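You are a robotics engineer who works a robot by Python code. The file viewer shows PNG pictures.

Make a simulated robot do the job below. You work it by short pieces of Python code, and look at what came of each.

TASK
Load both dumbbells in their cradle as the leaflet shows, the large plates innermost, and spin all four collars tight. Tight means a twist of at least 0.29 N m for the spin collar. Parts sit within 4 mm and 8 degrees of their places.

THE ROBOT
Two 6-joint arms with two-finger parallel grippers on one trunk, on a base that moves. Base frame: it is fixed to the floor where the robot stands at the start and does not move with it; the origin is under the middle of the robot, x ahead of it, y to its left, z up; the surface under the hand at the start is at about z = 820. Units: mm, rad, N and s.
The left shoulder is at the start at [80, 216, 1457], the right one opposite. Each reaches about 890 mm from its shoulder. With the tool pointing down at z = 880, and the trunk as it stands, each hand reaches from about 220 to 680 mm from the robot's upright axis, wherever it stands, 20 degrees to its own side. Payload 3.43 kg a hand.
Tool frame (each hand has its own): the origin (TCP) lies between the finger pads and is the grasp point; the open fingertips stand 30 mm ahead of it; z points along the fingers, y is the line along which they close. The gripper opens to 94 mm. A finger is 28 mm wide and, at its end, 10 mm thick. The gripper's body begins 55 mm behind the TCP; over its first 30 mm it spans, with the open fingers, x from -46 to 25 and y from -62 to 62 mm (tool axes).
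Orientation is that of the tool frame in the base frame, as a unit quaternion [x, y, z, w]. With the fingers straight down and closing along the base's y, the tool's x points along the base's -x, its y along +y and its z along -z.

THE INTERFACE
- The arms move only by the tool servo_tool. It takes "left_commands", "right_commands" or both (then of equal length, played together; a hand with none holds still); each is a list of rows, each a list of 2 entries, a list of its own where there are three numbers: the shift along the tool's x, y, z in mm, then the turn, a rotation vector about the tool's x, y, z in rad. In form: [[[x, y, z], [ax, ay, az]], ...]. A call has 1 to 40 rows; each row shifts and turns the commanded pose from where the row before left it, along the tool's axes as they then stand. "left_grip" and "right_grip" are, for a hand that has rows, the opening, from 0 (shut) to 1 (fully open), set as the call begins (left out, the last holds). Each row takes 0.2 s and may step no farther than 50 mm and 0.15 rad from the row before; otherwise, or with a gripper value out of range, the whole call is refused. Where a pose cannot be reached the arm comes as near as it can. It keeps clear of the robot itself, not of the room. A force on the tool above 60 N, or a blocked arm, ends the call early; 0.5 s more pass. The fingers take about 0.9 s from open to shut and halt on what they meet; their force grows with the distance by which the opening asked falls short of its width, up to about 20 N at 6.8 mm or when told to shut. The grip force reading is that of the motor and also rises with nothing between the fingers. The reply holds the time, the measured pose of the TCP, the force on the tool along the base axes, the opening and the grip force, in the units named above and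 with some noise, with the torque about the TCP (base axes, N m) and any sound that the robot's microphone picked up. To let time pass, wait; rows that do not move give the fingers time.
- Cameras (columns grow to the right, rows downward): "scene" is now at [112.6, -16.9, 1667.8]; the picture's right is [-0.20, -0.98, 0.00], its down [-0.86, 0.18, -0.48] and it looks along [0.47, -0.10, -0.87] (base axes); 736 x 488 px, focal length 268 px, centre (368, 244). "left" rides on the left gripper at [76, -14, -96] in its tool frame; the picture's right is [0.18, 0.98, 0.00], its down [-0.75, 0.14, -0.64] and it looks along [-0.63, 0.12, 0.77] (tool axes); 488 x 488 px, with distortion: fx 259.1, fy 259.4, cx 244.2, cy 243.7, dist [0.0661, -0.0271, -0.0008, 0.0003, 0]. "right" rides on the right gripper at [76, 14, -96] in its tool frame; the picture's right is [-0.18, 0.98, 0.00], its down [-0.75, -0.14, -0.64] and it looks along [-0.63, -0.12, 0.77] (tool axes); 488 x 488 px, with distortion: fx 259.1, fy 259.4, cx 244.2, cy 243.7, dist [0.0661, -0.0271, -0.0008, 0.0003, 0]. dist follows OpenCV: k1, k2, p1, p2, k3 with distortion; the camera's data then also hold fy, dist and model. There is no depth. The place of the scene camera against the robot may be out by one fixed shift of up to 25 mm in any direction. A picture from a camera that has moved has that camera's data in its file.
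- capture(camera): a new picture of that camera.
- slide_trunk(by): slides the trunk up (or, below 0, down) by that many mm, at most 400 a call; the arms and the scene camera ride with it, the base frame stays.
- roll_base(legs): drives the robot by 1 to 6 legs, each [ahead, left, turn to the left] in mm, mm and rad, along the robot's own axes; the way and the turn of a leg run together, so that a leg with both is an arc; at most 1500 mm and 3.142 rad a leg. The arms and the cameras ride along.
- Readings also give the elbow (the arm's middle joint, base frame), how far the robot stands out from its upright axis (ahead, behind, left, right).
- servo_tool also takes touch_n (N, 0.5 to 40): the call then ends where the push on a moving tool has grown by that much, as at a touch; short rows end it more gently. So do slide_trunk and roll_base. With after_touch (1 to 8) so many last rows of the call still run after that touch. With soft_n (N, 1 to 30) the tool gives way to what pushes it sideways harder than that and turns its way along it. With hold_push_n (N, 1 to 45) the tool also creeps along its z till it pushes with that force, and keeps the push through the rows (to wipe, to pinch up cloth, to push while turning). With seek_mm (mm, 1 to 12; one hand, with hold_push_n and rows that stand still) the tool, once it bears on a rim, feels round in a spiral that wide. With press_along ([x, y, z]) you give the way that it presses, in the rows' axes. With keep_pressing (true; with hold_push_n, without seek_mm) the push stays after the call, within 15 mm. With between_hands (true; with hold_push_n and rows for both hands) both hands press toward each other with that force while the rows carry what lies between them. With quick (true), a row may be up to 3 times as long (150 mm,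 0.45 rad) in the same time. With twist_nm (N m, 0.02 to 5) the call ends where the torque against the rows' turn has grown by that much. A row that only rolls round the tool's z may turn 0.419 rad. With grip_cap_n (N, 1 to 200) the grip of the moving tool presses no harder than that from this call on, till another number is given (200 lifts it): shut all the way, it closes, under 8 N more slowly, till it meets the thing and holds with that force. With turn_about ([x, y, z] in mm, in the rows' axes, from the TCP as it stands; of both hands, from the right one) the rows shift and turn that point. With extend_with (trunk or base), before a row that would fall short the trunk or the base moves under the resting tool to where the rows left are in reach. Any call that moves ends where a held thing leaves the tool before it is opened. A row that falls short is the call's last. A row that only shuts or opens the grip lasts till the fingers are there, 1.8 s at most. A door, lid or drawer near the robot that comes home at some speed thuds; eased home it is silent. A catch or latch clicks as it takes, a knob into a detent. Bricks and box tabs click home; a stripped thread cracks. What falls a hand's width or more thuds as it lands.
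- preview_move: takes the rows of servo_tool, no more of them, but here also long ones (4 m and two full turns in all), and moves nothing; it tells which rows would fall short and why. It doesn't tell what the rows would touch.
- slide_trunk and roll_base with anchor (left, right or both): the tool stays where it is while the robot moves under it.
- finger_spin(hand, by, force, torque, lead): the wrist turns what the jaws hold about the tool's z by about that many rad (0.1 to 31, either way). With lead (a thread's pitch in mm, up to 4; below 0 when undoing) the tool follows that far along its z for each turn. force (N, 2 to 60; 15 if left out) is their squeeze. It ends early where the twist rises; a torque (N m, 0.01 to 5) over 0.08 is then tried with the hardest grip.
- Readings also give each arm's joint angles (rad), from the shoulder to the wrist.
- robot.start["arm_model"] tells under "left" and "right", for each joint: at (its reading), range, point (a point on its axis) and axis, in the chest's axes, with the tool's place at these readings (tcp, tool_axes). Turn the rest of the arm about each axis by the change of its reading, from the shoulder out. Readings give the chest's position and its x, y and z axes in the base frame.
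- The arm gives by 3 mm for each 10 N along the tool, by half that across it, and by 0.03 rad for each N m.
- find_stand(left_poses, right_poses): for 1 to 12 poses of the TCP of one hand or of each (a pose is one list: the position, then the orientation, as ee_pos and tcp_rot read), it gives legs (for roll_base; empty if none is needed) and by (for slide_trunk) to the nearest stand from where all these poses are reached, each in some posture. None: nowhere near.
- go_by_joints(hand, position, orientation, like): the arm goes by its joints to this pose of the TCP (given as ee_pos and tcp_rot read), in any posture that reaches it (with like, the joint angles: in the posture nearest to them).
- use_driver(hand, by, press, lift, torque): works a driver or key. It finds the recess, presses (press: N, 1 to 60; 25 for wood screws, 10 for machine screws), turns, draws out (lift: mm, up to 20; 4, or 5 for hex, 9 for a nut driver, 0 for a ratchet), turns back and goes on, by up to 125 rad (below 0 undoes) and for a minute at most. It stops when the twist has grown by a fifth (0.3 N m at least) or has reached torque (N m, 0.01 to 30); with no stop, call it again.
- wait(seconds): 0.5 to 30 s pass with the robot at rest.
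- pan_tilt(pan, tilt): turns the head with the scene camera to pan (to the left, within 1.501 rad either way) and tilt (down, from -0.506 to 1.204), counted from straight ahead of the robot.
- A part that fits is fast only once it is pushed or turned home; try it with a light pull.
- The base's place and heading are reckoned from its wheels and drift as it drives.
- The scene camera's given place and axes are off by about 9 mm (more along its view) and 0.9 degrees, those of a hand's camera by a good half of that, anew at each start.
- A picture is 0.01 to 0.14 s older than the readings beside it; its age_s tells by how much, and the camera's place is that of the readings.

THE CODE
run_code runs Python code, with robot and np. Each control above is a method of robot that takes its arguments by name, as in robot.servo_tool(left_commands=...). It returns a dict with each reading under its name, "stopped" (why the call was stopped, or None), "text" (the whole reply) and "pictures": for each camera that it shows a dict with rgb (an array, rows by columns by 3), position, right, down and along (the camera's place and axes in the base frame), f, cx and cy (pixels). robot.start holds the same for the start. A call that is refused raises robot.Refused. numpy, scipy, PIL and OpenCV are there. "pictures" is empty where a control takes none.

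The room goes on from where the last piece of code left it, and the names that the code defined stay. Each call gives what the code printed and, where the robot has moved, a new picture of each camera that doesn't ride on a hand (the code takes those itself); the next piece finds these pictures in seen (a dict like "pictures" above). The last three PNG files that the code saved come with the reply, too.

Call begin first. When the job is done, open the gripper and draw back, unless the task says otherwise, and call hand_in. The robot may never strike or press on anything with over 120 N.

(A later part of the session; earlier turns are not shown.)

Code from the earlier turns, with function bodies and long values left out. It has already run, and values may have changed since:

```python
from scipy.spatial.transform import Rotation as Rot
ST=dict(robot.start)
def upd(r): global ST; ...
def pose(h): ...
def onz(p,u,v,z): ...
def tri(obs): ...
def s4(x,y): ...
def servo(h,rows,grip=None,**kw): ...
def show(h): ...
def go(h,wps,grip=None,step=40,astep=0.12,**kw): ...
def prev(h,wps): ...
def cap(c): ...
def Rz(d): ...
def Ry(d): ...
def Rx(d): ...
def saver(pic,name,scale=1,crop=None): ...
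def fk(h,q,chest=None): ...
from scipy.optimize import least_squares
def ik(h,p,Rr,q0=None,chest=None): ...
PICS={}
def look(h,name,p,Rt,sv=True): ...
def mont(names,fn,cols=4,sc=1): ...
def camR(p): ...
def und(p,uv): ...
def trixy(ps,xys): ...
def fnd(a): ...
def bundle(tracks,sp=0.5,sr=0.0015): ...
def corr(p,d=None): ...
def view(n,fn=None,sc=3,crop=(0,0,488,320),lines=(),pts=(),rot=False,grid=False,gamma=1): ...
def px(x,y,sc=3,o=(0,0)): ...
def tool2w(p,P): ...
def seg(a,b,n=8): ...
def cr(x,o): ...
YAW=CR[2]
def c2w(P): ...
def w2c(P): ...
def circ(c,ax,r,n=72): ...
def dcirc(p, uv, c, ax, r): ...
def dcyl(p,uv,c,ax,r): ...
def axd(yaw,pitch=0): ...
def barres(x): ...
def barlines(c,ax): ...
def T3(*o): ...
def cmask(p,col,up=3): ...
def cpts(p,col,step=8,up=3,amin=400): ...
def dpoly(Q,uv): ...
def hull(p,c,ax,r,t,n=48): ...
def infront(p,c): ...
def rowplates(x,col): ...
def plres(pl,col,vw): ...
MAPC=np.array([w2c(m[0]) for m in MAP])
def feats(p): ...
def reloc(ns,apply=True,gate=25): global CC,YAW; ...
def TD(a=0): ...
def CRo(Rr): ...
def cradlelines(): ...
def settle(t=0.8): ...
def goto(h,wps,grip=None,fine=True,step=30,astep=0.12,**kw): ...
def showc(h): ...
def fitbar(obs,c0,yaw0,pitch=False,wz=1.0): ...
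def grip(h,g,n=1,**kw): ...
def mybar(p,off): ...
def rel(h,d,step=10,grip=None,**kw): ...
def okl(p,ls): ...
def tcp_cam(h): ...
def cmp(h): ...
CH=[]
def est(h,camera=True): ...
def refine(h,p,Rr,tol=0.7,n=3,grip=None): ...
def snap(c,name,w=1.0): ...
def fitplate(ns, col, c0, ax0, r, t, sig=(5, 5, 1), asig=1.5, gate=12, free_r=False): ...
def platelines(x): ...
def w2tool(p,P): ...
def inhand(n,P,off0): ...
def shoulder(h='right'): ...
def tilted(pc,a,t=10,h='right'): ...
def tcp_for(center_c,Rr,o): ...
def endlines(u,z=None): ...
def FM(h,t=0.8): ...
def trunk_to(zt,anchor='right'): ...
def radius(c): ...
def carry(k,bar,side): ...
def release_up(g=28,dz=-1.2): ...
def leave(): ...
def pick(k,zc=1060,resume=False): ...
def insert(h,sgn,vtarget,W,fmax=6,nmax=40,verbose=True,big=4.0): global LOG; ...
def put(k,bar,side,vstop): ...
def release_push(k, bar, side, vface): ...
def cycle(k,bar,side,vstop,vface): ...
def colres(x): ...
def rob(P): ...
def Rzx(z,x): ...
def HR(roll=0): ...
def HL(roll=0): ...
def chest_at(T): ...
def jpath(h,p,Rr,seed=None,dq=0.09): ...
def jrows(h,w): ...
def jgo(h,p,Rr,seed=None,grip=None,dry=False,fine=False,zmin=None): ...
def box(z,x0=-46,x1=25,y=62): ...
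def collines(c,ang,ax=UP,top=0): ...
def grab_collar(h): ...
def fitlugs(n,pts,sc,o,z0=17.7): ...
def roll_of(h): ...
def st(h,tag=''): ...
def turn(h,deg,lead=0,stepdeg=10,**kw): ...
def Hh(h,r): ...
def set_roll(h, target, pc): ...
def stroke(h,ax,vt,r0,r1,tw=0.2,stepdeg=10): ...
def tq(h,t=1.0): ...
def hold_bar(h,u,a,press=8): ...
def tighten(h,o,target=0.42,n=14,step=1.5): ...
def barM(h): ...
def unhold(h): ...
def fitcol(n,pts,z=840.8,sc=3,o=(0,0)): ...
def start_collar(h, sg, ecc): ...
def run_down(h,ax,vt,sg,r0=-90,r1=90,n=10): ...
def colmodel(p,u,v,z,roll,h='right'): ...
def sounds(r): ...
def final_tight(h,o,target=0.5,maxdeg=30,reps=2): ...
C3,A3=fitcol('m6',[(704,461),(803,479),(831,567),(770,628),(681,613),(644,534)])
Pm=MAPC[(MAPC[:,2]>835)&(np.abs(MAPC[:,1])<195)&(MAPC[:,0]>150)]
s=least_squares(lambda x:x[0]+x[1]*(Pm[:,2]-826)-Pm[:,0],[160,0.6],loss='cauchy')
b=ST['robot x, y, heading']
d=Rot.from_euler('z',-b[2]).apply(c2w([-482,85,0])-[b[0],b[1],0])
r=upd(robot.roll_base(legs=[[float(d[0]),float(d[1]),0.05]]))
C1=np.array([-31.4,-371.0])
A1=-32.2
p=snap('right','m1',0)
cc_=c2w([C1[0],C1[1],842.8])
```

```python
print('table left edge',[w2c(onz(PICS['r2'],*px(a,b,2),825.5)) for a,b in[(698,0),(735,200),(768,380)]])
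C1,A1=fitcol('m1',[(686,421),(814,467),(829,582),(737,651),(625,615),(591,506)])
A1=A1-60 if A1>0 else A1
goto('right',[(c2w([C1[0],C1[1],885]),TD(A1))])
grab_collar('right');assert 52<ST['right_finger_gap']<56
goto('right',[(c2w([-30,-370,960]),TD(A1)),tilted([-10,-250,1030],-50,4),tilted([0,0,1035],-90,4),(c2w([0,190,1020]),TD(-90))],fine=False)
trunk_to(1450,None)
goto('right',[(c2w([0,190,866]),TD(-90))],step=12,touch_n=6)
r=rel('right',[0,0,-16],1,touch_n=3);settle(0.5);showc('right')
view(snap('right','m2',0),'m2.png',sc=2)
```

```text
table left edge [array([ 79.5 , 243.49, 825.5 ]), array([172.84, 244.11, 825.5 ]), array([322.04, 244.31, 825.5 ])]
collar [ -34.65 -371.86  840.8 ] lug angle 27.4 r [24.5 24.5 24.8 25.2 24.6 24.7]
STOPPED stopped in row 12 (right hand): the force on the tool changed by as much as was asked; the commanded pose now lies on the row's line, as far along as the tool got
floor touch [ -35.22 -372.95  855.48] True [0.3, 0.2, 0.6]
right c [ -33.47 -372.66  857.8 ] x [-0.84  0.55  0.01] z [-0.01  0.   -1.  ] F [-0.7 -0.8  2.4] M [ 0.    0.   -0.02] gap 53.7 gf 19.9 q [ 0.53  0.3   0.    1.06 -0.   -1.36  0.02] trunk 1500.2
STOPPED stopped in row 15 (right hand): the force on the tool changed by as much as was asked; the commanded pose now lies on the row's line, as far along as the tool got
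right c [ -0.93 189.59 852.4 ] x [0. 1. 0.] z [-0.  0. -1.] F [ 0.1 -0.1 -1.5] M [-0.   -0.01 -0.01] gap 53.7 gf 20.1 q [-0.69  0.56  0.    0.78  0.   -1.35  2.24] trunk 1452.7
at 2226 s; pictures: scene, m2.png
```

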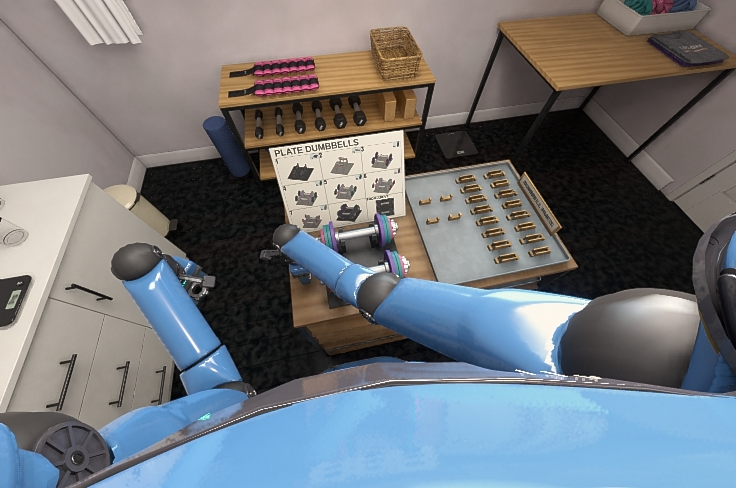

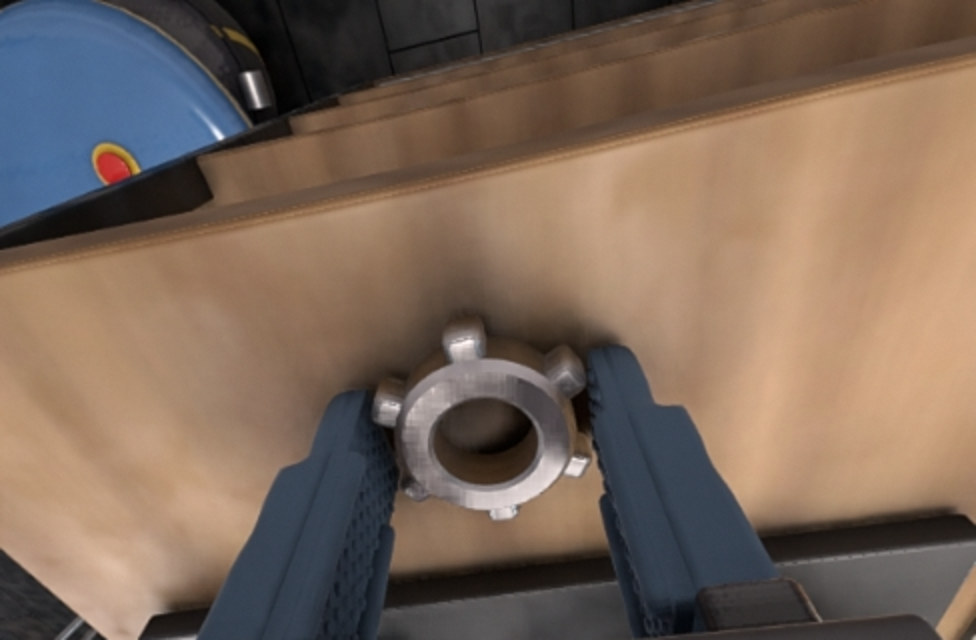

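```python
rel('right',[0,0,-0.5]);grip('right',66/94);settle(0.5)
rel('right',[0,0,120],15,touch_n=6)
trunk_to(1500,None)
goto('right',[(c2w([-20,100,1030]),TD(-60)),(c2w([-60,0,1030]),TD(60)),(c2w([-69.5,0,1016]),TD(90))],grip=52/94)
jgo('left',c2w([-65,215,1040]),HL(),[0.3,0.1,0,1.2,1.5,-1.8,1.2],zmin=930)
p=snap('right','q0',0.5);view('q0','q0.png',sc=2,lines=okl(p,barlines(c2w([-69.5,0,903]),axd(YAW+90))+cradlelines()))
r=upd(robot.slide_trunk(by=-50));CH.clear();settle()
r=upd(robot.slide_trunk(by=-48,touch_n=6));CH.clear();print(r['stopped']);settle();showc('left');showc('right')
hold_bar('right',-69.5,90,press=8)
goto('left',[(c2w([-69.5,200,925]),HL(0)),(c2w([-69.5,181,904]),HL(0))],step=12,touch_n=6);showc('left')
p=snap('left','m5',0)
view('m5','m5.png',sc=4,crop=(100,60,400,290),lines=collines(tool2w(p,[-0.84,0,15.9]),0,p['tcp'][1].apply([0,0,1]))+okl(p,endlines(-69.5,903)[1:3]+[circ(c2w([-69.5,112,902.3]),axd(YAW+90),35.8)]))
```

```text
None
left c [-64.71 215.9  943.8 ] x [-0. -0.  1.] z [ 0. -1. -0.] F [-0.5  0.4 -1.3] M [ 0.05 -0.01  0.02] gap 53.3 gf 20.2 q [ 0.39  0.05  0.    1.32  1.5  -1.92  1.36] trunk 1401.3
right c [-68.56  -0.24 918.2 ] x [-0. -1.  0.] z [-0. -0. -1.] F [ 0.5  0.3 -0.1] M [ 0.05 -0.01  0.  ] gap 52.4 gf 0.1 q [-0.41  0.07  0.    1.88 -0.   -1.95 -1.19] trunk 1401.3
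holding [ 1.64 -1.09  1.3 ] [-0.01  0.04  0.03] 27.9
left c [-70.79 180.32 903.4 ] x [0. 0. 1.] z [ 0. -1.  0.] F [-0.5 -0.4 -1.4] M [0.05 0.03 0.  ] gap 53.3 gf 20.0 q [ 0.29  0.05  0.    1.19  1.48 -1.83  1.23] trunk 1401.3
at 2274 s; pictures: scene, q0.png, m5.png
```

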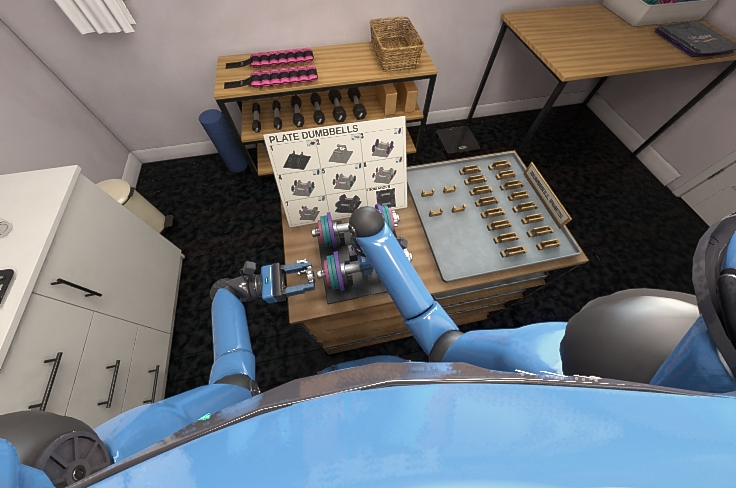

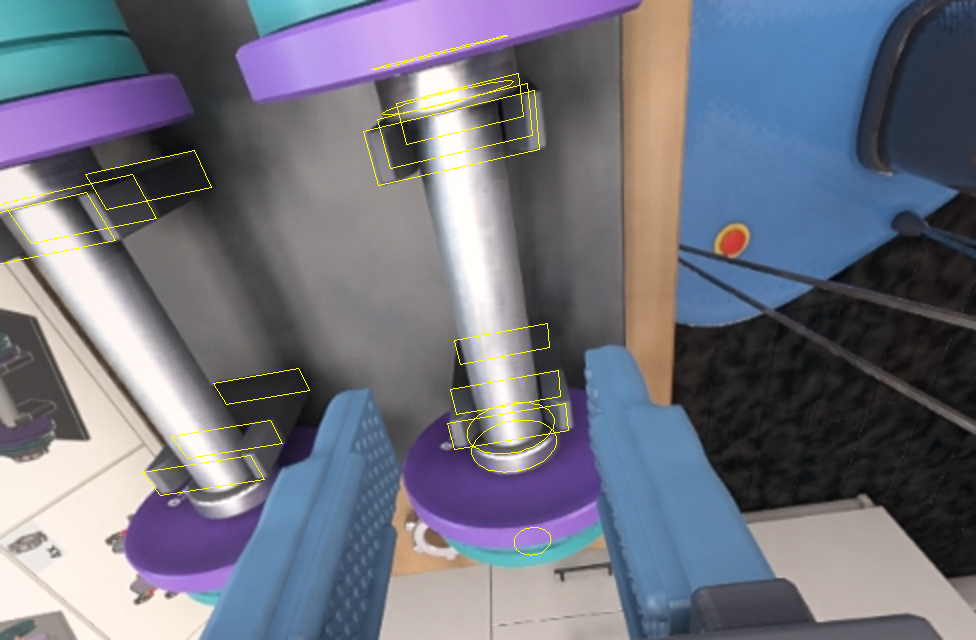

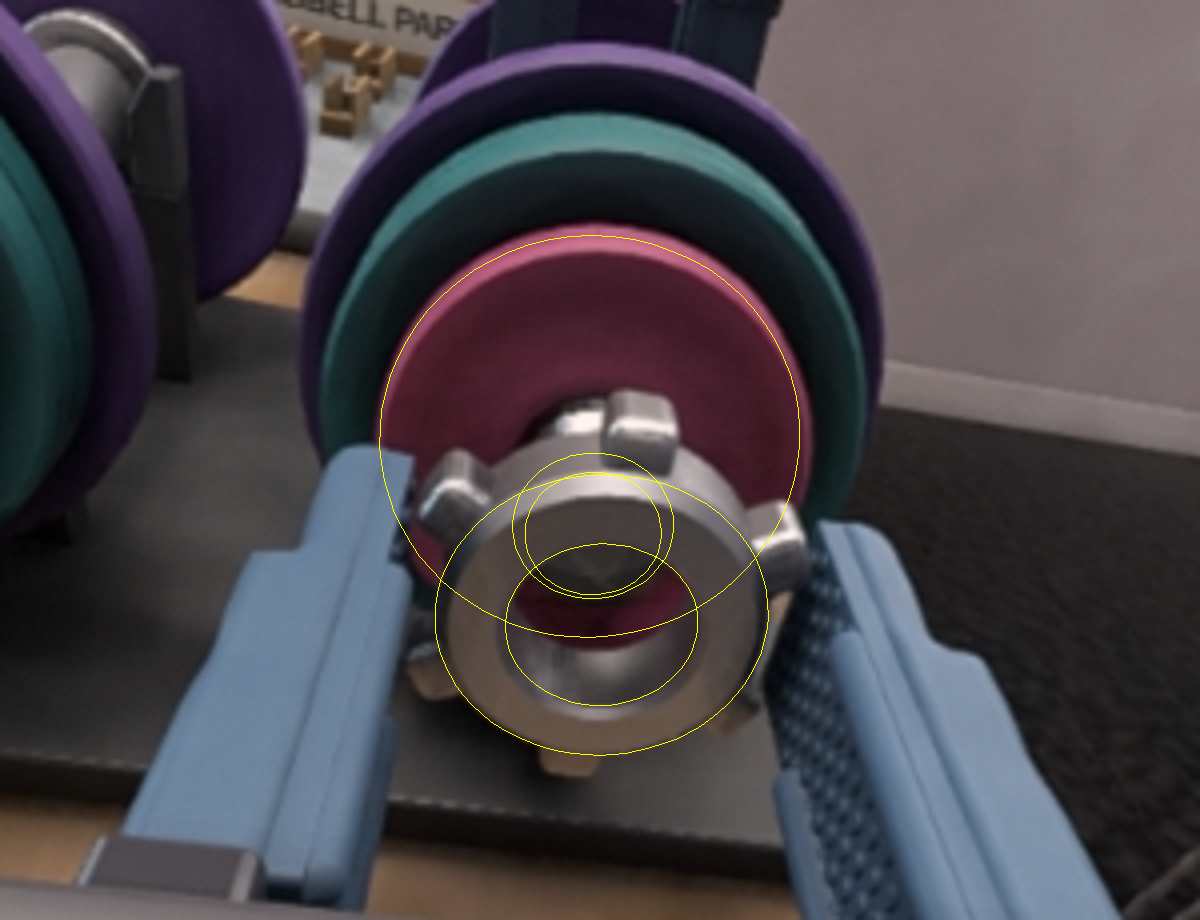

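```python
import inspect
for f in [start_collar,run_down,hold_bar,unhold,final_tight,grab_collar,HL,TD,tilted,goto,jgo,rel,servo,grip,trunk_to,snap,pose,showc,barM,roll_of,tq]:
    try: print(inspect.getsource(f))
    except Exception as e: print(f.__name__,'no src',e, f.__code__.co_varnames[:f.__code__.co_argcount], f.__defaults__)
showc()
```

```text
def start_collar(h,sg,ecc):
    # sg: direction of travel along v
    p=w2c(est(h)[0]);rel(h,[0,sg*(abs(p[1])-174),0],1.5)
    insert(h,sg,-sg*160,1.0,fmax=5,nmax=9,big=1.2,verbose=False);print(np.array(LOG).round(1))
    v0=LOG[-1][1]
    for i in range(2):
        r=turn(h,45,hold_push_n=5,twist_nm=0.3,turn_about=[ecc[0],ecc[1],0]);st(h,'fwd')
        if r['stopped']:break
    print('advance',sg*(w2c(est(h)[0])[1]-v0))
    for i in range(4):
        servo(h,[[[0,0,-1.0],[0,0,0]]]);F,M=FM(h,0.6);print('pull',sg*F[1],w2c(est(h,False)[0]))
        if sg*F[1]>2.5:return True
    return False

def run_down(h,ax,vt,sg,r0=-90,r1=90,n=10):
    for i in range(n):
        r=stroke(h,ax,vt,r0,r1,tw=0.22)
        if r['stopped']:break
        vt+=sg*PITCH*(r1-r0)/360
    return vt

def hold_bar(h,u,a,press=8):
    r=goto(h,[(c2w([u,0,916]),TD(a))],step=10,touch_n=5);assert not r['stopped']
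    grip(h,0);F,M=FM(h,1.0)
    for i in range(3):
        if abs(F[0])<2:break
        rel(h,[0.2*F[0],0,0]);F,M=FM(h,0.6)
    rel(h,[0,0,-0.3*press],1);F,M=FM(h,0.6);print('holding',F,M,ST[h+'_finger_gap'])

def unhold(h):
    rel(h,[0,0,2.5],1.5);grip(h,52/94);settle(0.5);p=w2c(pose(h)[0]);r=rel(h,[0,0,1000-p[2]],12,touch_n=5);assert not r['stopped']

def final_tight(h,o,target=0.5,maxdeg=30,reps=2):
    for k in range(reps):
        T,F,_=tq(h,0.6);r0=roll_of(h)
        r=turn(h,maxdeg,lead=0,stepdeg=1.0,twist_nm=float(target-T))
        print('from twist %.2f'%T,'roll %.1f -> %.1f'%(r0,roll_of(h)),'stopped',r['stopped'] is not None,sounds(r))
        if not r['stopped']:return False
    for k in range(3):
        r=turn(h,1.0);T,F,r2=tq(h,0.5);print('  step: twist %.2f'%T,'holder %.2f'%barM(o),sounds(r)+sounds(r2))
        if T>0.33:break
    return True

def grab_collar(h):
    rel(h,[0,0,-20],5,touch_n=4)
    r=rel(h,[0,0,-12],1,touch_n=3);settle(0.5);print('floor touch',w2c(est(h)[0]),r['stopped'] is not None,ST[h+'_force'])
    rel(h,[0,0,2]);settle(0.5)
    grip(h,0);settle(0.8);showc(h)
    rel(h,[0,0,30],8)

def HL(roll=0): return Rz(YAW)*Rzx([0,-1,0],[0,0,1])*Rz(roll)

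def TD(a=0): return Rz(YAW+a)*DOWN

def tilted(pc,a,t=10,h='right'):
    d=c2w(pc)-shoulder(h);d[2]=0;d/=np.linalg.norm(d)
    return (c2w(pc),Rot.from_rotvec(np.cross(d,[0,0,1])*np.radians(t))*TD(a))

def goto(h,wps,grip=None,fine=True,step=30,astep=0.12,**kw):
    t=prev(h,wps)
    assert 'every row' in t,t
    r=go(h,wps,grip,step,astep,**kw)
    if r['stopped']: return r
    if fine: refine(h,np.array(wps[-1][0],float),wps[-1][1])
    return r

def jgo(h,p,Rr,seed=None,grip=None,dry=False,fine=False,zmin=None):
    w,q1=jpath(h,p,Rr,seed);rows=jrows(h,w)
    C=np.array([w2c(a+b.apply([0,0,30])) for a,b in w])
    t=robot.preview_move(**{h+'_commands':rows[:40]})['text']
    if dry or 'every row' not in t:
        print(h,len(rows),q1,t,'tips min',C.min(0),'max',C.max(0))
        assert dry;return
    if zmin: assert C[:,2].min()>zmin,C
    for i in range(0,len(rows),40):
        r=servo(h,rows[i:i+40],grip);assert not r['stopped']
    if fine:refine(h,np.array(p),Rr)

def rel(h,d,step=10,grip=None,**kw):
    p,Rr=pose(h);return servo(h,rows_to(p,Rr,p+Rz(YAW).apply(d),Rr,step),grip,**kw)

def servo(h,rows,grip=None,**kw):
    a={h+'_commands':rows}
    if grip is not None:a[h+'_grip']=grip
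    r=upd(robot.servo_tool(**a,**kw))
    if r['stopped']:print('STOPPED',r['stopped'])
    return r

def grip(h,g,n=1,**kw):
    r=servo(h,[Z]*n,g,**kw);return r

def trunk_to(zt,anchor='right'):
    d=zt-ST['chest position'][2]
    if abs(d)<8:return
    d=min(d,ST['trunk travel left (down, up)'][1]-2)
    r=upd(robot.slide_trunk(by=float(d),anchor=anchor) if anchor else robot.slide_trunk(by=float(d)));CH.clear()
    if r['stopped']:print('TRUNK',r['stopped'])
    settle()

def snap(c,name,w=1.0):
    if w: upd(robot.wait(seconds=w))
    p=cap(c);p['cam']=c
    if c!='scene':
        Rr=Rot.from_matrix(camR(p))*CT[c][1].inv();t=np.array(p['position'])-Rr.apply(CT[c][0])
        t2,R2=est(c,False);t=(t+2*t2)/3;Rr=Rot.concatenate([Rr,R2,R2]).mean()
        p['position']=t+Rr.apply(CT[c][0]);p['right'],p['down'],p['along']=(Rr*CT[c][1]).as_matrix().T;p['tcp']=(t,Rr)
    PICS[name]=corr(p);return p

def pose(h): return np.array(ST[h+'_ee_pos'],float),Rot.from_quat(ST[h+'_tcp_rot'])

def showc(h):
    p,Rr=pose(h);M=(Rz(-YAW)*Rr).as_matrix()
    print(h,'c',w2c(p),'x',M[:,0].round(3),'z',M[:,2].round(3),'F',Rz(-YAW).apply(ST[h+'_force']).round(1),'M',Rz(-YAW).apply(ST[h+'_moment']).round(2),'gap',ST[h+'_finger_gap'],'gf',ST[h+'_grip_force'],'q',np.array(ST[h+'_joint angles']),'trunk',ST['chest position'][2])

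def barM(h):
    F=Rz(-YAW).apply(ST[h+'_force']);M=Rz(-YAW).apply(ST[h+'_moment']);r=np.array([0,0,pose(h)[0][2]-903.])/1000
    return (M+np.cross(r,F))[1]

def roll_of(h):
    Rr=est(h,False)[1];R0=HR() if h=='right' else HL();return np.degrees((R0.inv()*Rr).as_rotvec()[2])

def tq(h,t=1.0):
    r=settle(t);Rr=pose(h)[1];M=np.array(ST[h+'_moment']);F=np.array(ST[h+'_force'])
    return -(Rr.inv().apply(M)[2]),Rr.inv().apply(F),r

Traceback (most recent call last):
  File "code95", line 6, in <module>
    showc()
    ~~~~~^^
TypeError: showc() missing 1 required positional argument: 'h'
at 2274 s; pictures: none, as the robot has not moved
```

```python
showc('left');showc('right')
snap('left','nl0')
from PIL import Image
Image.fromarray(PICS['nl0']['rgb']).resize((976,976),Image.LANCZOS).save('nl0.png')
```

```text
left c [-70.79 180.32 903.4 ] x [0. 0. 1.] z [ 0. -1.  0.] F [-0.5 -0.4 -1.4] M [0.05 0.03 0.  ] gap 53.3 gf 20.0 q [ 0.29  0.05  0.    1.19  1.48 -1.83  1.23] trunk 1401.3
right c [-69.5   -0.99 916.8 ] x [-0. -1. -0.] z [ 0.  0. -1.] F [ 1.1 -1.2  1. ] M [-0.09  0.05  0.04] gap 27.9 gf 20.0 q [-0.4   0.06  0.    1.88  0.   -1.94 -1.19] trunk 1401.3
at 2275 s; pictures: scene, nl0.png
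```

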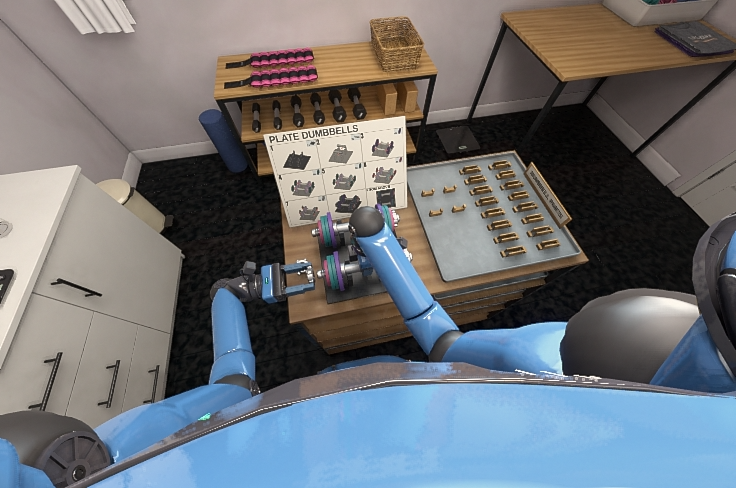

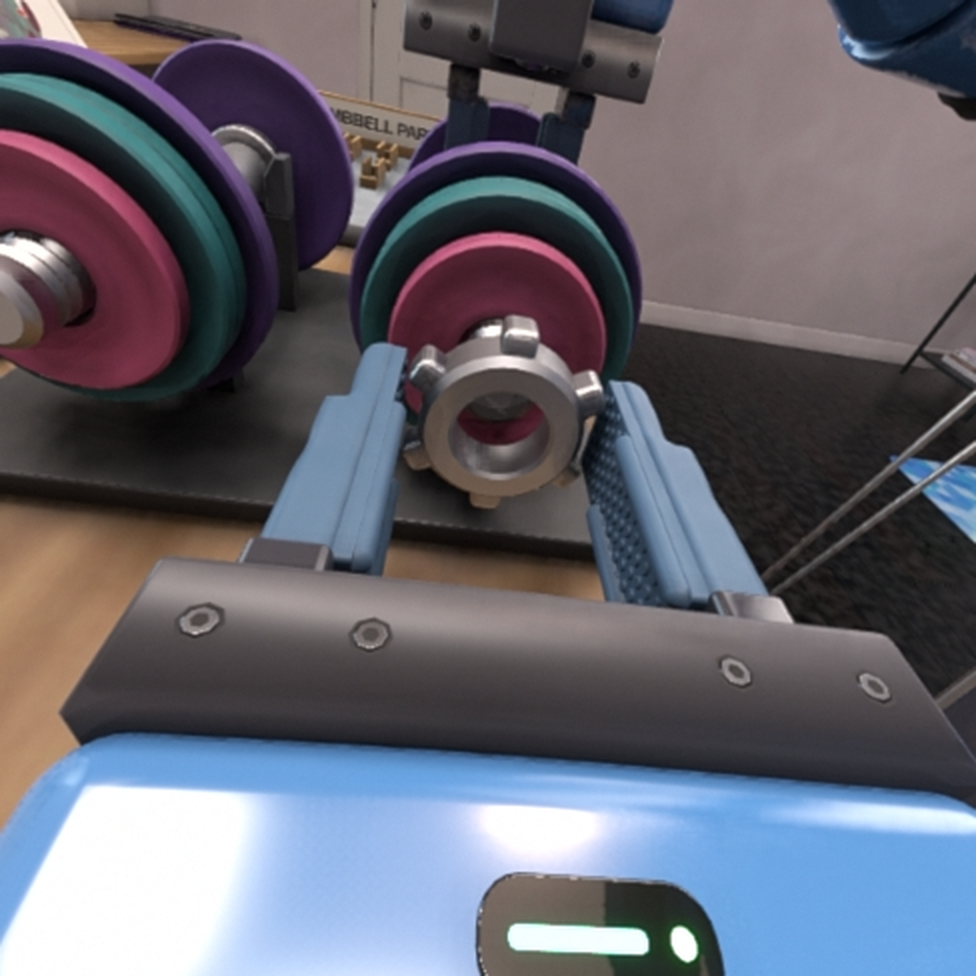

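```python
rel('right',[0,0,-2.2],1);print(FM('right',0.6))
print(w2c(est('left')[0]))
ok=start_collar('left',-1,(-0.84,0));print(ok)
showc('left');showc('right')
snap('left','nl1');Image.fromarray(PICS['nl1']['rgb']).resize((976,976),Image.LANCZOS).save('nl1.png')
```

```text
(array([ 0.03, -1.63,  9.1 ]), array([0.03, 0.13, 0.03]))
[-70.9  180.32 904.17]
[[-71.9 175.5 903.8   0.7   0.1  -0.6]
 [-71.2 172.9 903.9  -0.4  -0.7  -0.1]
 [-71.8 173.1 904.2   0.1   0.4  -0.5]
 [-71.5 172.1 904.1   0.7   0.5  -0.9]
 [-70.6 170.4 903.6  -1.2   0.1  -6.2]
 [-70.7 170.  903.4   4.1   0.1  -2.1]
 [-70.2 170.2 903.5   4.7  -2.1   1.7]
 [-70.7 170.1 903.5   7.1   0.5  -3.8]
 [-70.5 170.1 903.6   6.3   0.9   1.5]]
fwd p [-72.4 169.4 903.1] roll 45 F [-1.3  5.3 -3.7] M [-0.03  0.05 -0.02] gap 53.3
fwd p [-71.6 169.2 902.8] roll 90 F [-2.3  5.1 -4.3] M [ 0.05  0.05 -0.01] gap 53.3
advance 0.9981441368779258
pull -0.06734905056158838 [-71.67 169.63 902.85]
pull 2.1085961729814997 [-72.09 169.53 902.68]
pull 3.2626922183412286 [-72.1  169.52 902.53]
True
left c [-72.12 169.59 902.4 ] x [-1. -0.  0.] z [ 0. -1. -0.] F [ 1.9 -3.3 -1.9] M [-0.02  0.02  0.  ] gap 53.3 gf 19.6 q [ 0.26  0.04  0.    1.2   1.49 -1.8  -0.34] trunk 1401.4
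right c [-69.7   -0.95 916.7 ] x [-0. -1.  0.] z [ 0. -0. -1.] F [-1.7 -1.   9.1] M [-0.02  0.08  0.05] gap 27.9 gf 19.9 q [-0.41  0.06  0.    1.88  0.   -1.94 -1.19] trunk 1401.4
at 2296 s; pictures: scene, nl1.png
```

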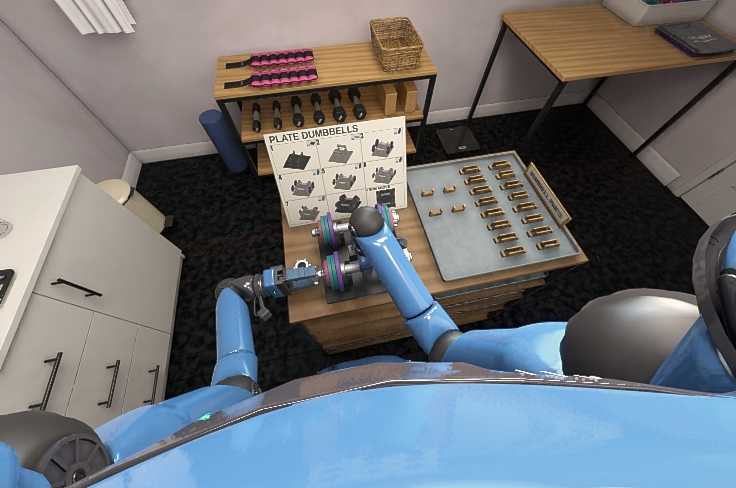

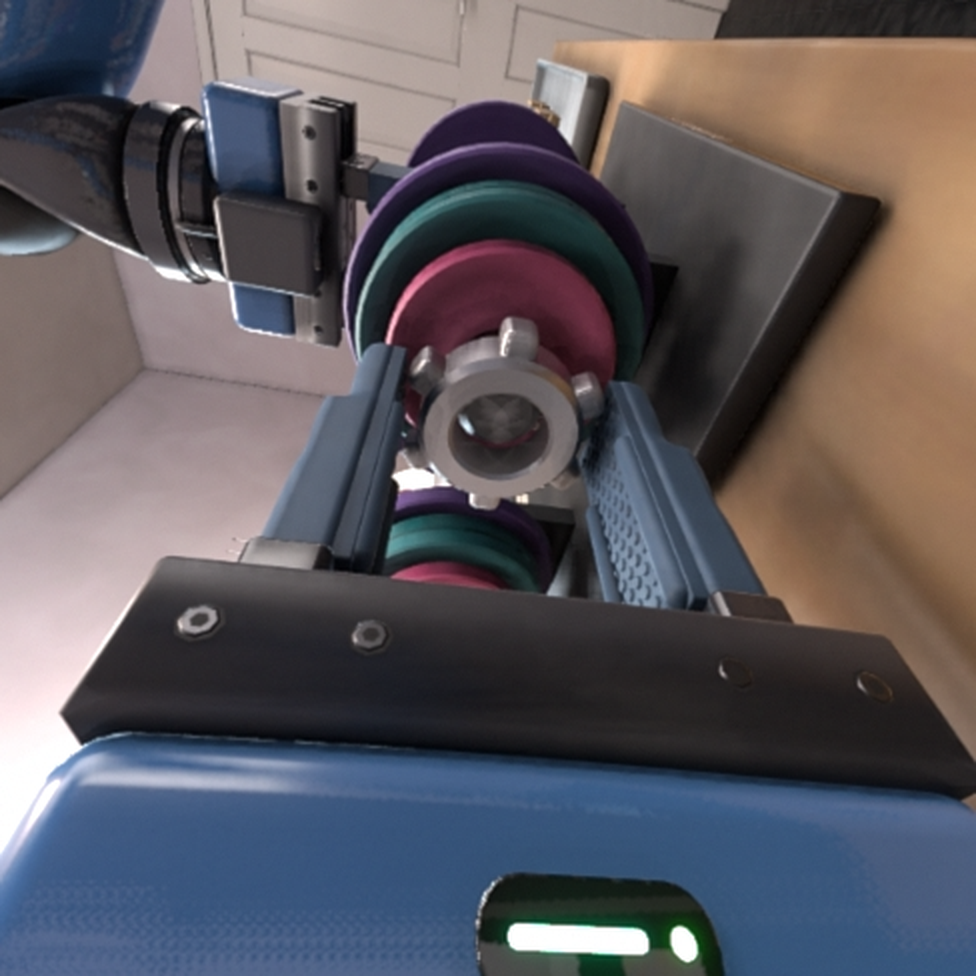

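```python
servo('left',[[[0,0,1.5],[0,0,0]]]);st('left','back')
vt=run_down('left',[-70.8,902.4],169.2,-1,n=2);print(vt)
snap('left','nl2');Image.fromarray(PICS['nl2']['rgb']).resize((976,976),Image.LANCZOS).save('nl2.png')
```

```text
back p [-72.  169.4 902.5] roll 90 F [ 0.4 -0.2 -1. ] M [-0.01  0.    0.04] gap 53.3
 grip p [-70.7 169.3 902.5] roll -90 F [ 1.3  0.4 -0.6] M [-0.02 -0.01  0.  ] gap 53.2
 turned p [-70.4 166.3 902. ] roll 90 F [0.8 2.4 0.7] M [-0.02  0.03  0.  ] gap 53.2
 grip p [-71.  166.  902.3] roll -90 F [1.8 0.2 0.4] M [-0.01 -0.01  0.02] gap 53.5
 turned p [-70.3 163.4 902. ] roll 90 F [3.6 1.3 0.8] M [-0.31  0.05  0.21] gap 53.2
162.84999999999997
at 2322 s; pictures: scene, nl2.png
```

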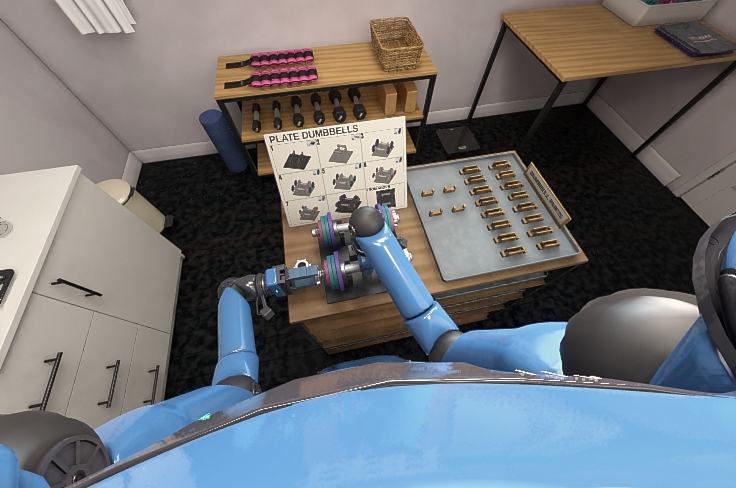

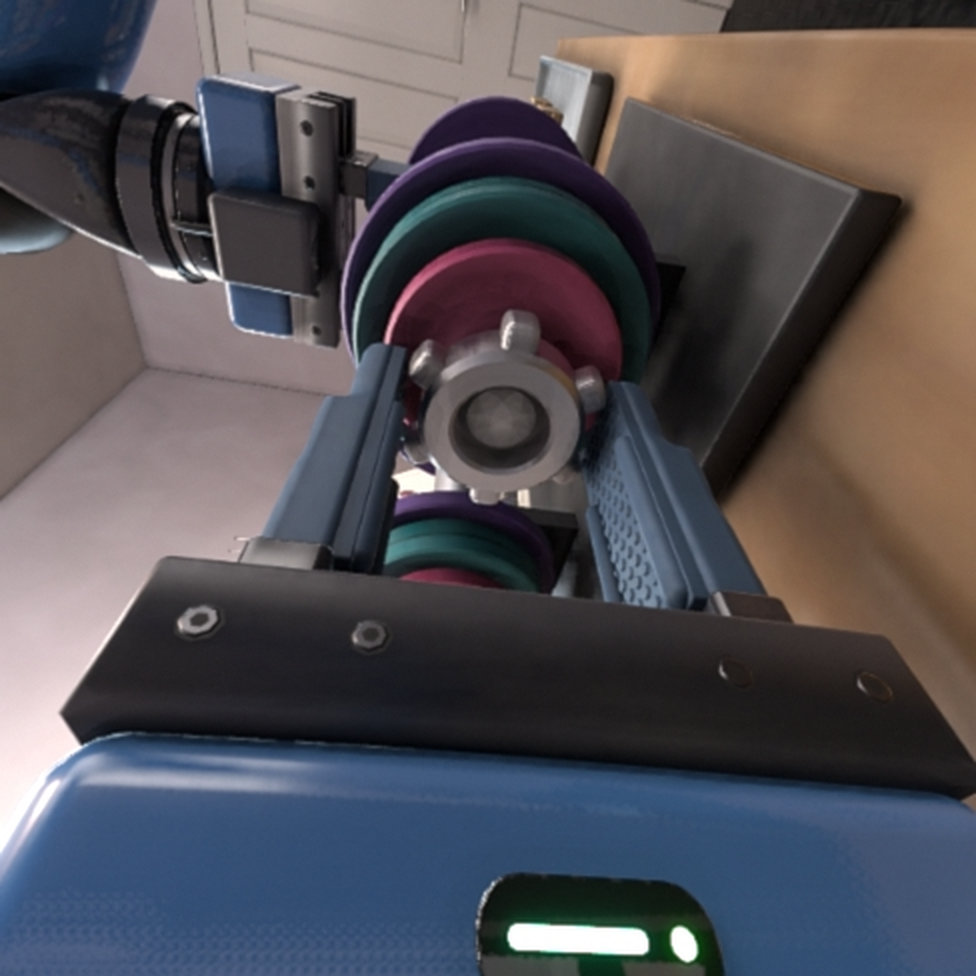

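```python
vt=run_down('left',[-70.3,902.7],vt,-1,n=8);print(vt)
showc('left');showc('right')
snap('left','nl3');Image.fromarray(PICS['nl3']['rgb']).resize((976,976),Image.LANCZOS).save('nl3.png')
```

```text
grip p [-70.8 162.7 902.3] roll -90 F [-2.7  1.3  0.3] M [ 0.05  0.02 -0.01] gap 53.5
 turned p [-69.6 159.7 902.1] roll 90 F [1.5 4.4 2.2] M [-0.28  0.07  0.22] gap 53.4
 grip p [-70.6 159.8 902.5] roll -90 F [-3.1  1.1  0.1] M [ 0.03 -0.01  0.01] gap 53.4
 turned p [-70.  156.9 902.3] roll 90 F [ 0.3  0.  -6.4] M [ 0.    0.01 -0.01] gap 53.6
 grip p [-70.7 156.7 902.5] roll -90 F [1.3 0.3 0.2] M [ 0.01 -0.01  0.04] gap 53.5
 turned p [-70.2 153.8 902.2] roll 90 F [2.7 1.4 0.1] M [ 0.22  0.05 -0.04] gap 53.5
 grip p [-71.  153.8 902.1] roll -90 F [-2.9  0.7  0.3] M [ 0.01  0.03 -0.06] gap 53.6
 turned p [-69.4 150.2 902.5] roll 90 F [-3.3 -0.1 -0.4] M [-0.01 -0.01  0.  ] gap 53.6
 grip p [-71.  150.8 902.2] roll -90 F [-1.9  0.5  0.1] M [-0.01 -0.03  0.  ] gap 53.5
 turned p [-69.5 147.5 902.4] roll 90 F [ 4.6 -0.2 -0.3] M [-0.18 -0.07  0.26] gap 53.8
 grip p [-71.  147.8 902.1] roll -90 F [ 0.6 -0.1 -0.5] M [-0.27 -0.04  0.27] gap 53.6
STOPPED stopped in row 12 (left hand): the torque grew by the amount asked; the commanded pose is now the measured one
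 turned p [-70.6 146.3 902.1] roll 10 F [-1.2  0.8 -0.5] M [-0.16 -0.32 -0.14] gap 53.4
146.9749999999999
left c [-70.73 146.22 901.6 ] x [-0.17  0.    0.98] z [ 0. -1.  0.] F [-1.2  0.8 -0.5] M [-0.16 -0.32 -0.14] gap 53.4 gf 19.7 q [ 0.2   0.04  0.    1.2   1.52 -1.73  1.06] trunk 1400.9
right c [-70.77  -1.28 915.7 ] x [-0. -1. -0.] z [-0.  0. -1.] F [0.2 0.4 0.4] M [0.03 0.23 0.08] gap 27.9 gf 20.2 q [-0.41  0.06  0.    1.87  0.   -1.94 -1.19] trunk 1400.9
at 2401 s; pictures: scene, nl3.png
```

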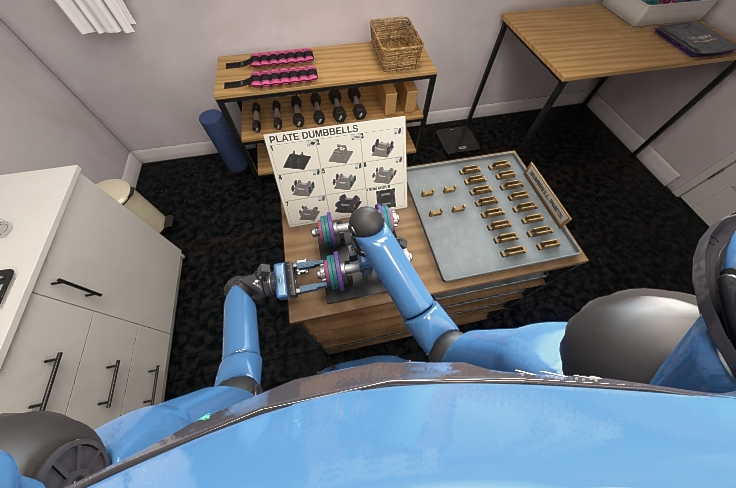

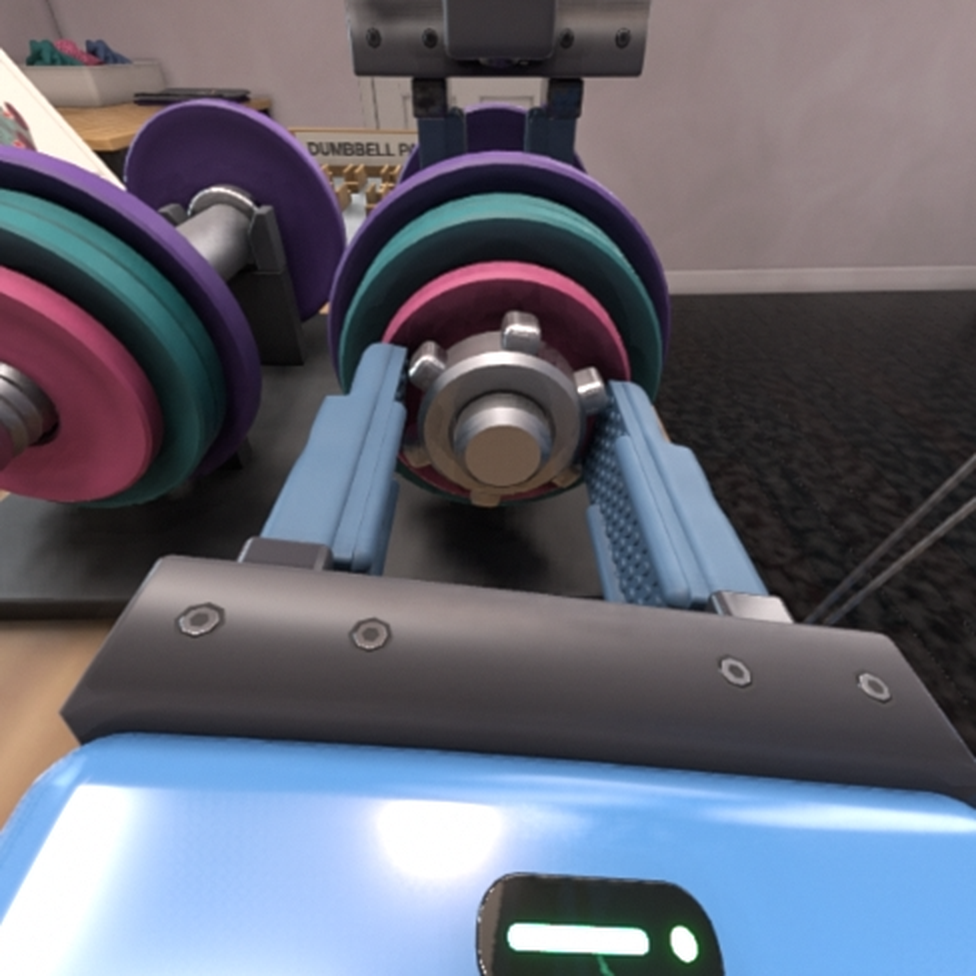

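```python
rel('right',[0,0,-2.4],1);print(FM('right',0.6))
print(tq('left')[:2])
print(final_tight('left','right'))
showc('left');showc('right')
snap('left','nl4');Image.fromarray(PICS['nl4']['rgb']).resize((976,976),Image.LANCZOS).save('nl4.png')
```

```text
(array([-1.09, -2.25,  2.5 ]), array([-0.06,  0.15, -0.04]))
(np.float64(-0.23894963082987591), array([-0.2 ,  0.02, -0.1 ]))
STOPPED stopped in row 11 (left hand): the torque grew by the amount asked; the commanded pose is now the measured one
from twist -0.21 roll 9.6 -> 18.0 stopped True []
STOPPED stopped in row 3 (left hand): the torque grew by the amount asked; the commanded pose is now the measured one
from twist 0.06 roll 18.0 -> 18.2 stopped True []
  step: twist 0.36 holder -0.15 []
True
left c [-71.57 146.06 901.5 ] x [-0.32  0.01  0.95] z [-0. -1.  0.] F [-0.7 -0.8  4.3] M [ 0.05  0.36 -0.06] gap 53.4 gf 19.1 q [ 0.2   0.04  0.    1.2   1.52 -1.74  0.9 ] trunk 1402.5
right c [-71.57  -0.03 913.6 ] x [-0. -1.  0.] z [ 0.03 -0.   -1.  ] F [0.3 0.4 0.1] M [ 0.   -0.15 -0.01] gap 27.9 gf 20.7 q [-0.41  0.04  0.    1.89 -0.01 -1.91 -1.19] trunk 1402.5
at 2411 s; pictures: scene, nl4.png
```

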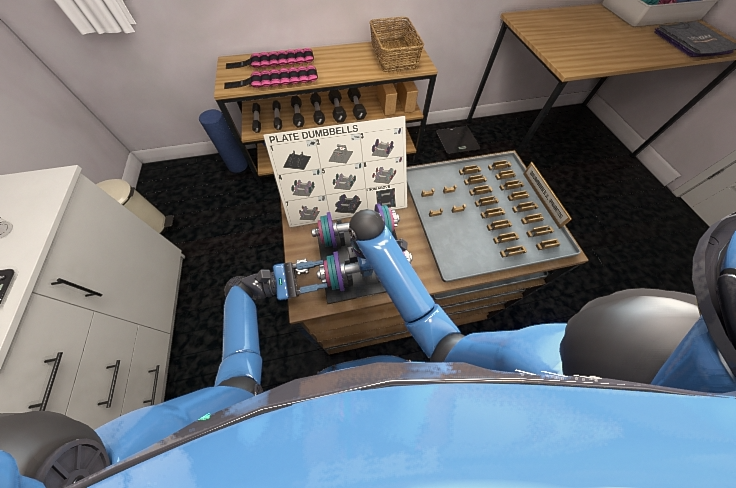

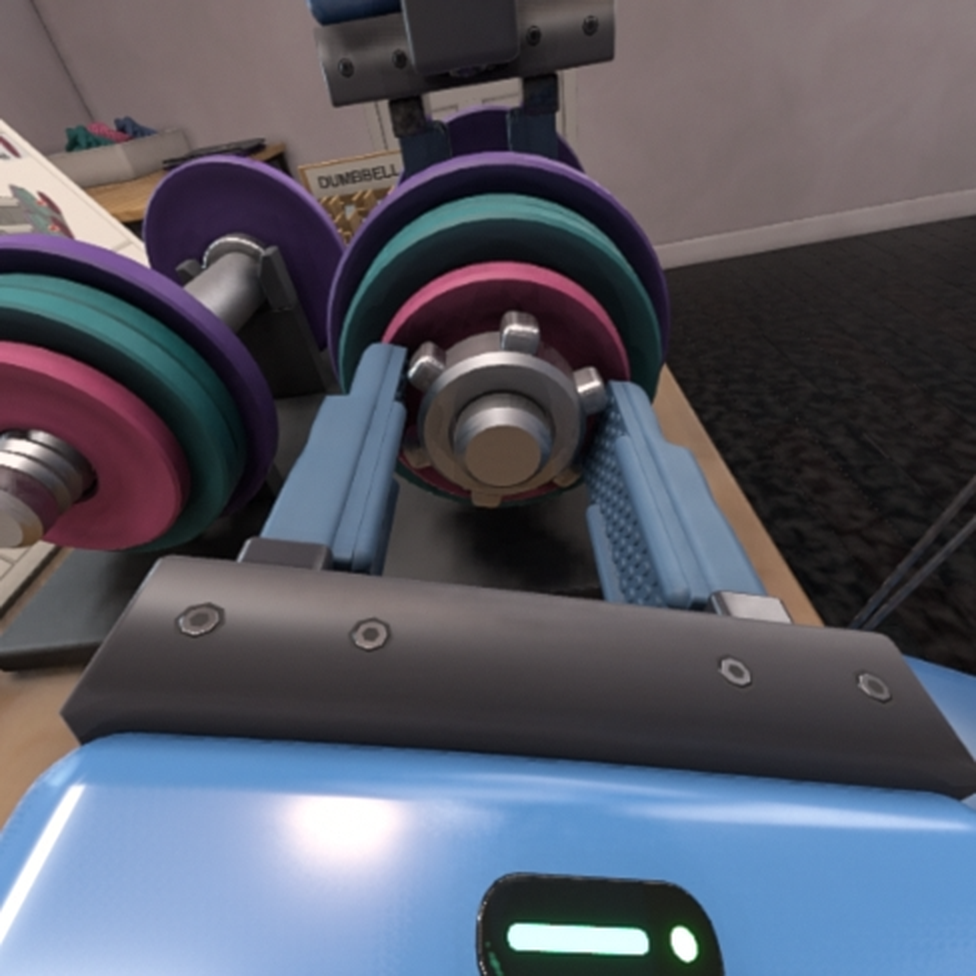

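```python
print(tq('left',0.8)[:2],barM('right'),roll_of('left'))
r=turn('left',0.8);T,F,r2=tq('left',1.0);print('twist %.2f'%T,'holder %.2f'%barM('right'),sounds(r)+sounds(r2),roll_of('left'))
T,F,r2=tq('left',1.5);print('twist %.2f'%T,'holder %.2f'%barM('right'),sounds(r2),roll_of('left'))
```

```text
(np.float64(0.28289181324560264), array([ 5.19, -0.88,  0.29])) -0.24873972870197025 18.92525504545387
twist 0.38 holder -0.28 [] 19.232997428301843
twist 0.35 holder -0.27 [] 19.4385649798286
at 2415 s; pictures: scene
```

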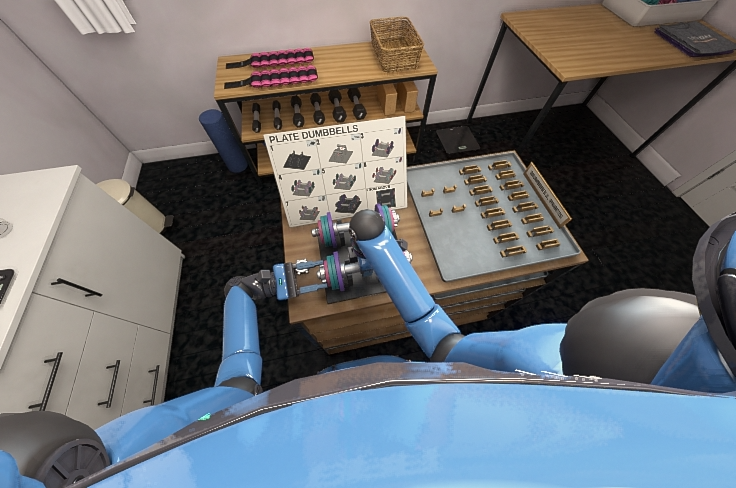

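```python
for k in range(4):
    r=turn('left',1.0);T,F,r2=tq('left',1.0);print('twist %.2f'%T,F.round(1),'holder %.2f'%barM('right'),sounds(r)+sounds(r2),roll_of('left'))
    if T>0.47:break
showc('left');showc('right')
```

```text
twist 0.51 [ 1.7 -0.8 -0.3] holder -0.38 [] 20.10329065904974
left c [-71.57 146.06 901.6 ] x [-0.34  0.    0.94] z [ 0. -1.  0.] F [0.1 0.3 1.9] M [-0.22  0.51  0.04] gap 53.4 gf 20.2 q [ 0.2   0.03  0.    1.21  1.51 -1.74  0.88] trunk 1402.4
right c [-71.67  -0.01 913.5 ] x [ 0. -1.  0.] z [ 0.03 -0.   -1.  ] F [-0.9  0.5  0.9] M [-0.06 -0.37 -0.02] gap 27.9 gf 20.4 q [-0.41  0.04  0.    1.89 -0.01 -1.91 -1.19] trunk 1402.4
at 2416 s; pictures: scene
```

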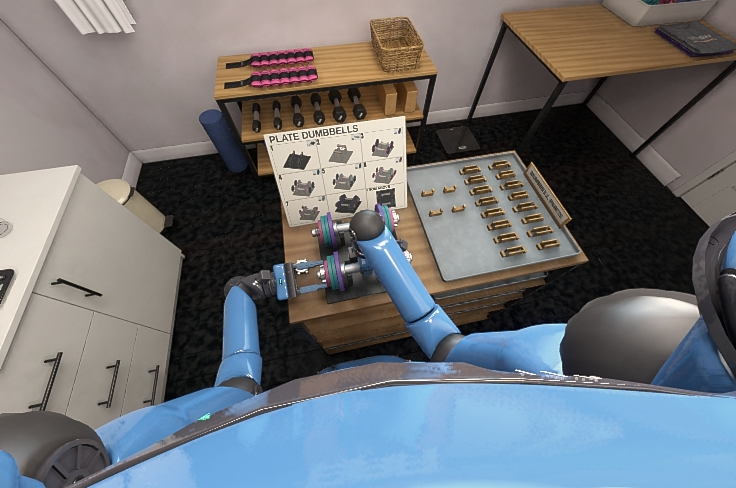

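```python
grip('left',66/94);settle(0.6)
r=rel('left',[0,54,0],10,touch_n=5);assert not r['stopped']
grip('right',52/94);settle(0.6);showc('left');showc('right')
snap('left','nl5');Image.fromarray(PICS['nl5']['rgb']).resize((976,976),Image.LANCZOS).save('nl5.png')
r=upd(robot.slide_trunk(by=98.0,touch_n=6));CH.clear();print(r['stopped']);settle(0.6)
showc('left');showc('right')
```

```text
left c [-68.35 198.16 901.2 ] x [-0.36  0.01  0.93] z [-0.   -1.    0.01] F [-0.2 -0.1  0.6] M [0.02 0.01 0.01] gap 66.4 gf 0.0 q [ 0.34  0.08  0.    1.15  1.46 -1.87  0.84] trunk 1400.9
right c [-71.06  -0.01 913.2 ] x [-0. -1. -0.] z [ 0.02  0.   -1.  ] F [-0.  -0.6 -0.1] M [-0.   -0.01 -0.03] gap 52.3 gf 0.1 q [-0.41  0.05  0.    1.89 -0.01 -1.92 -1.19] trunk 1400.9
None
left c [ -68.23  198.85 1000.1 ] x [-0.36  0.01  0.93] z [-0.   -1.    0.01] F [0.5 0.6 0.2] M [-0.03  0.02  0.02] gap 66.4 gf 0.1 q [ 0.34  0.08  0.    1.15  1.46 -1.88  0.84] trunk 1498.8
right c [ -70.83   -0.46 1012.2 ] x [-0. -1. -0.] z [ 0.02  0.   -1.  ] F [-0.1 -0.1  0.5] M [-0.   -0.02  0.  ] gap 52.3 gf 0.1 q [-0.41  0.05  0.    1.89 -0.01 -1.92 -1.19] trunk 1498.8
at 2430 s; pictures: scene, nl5.png
```

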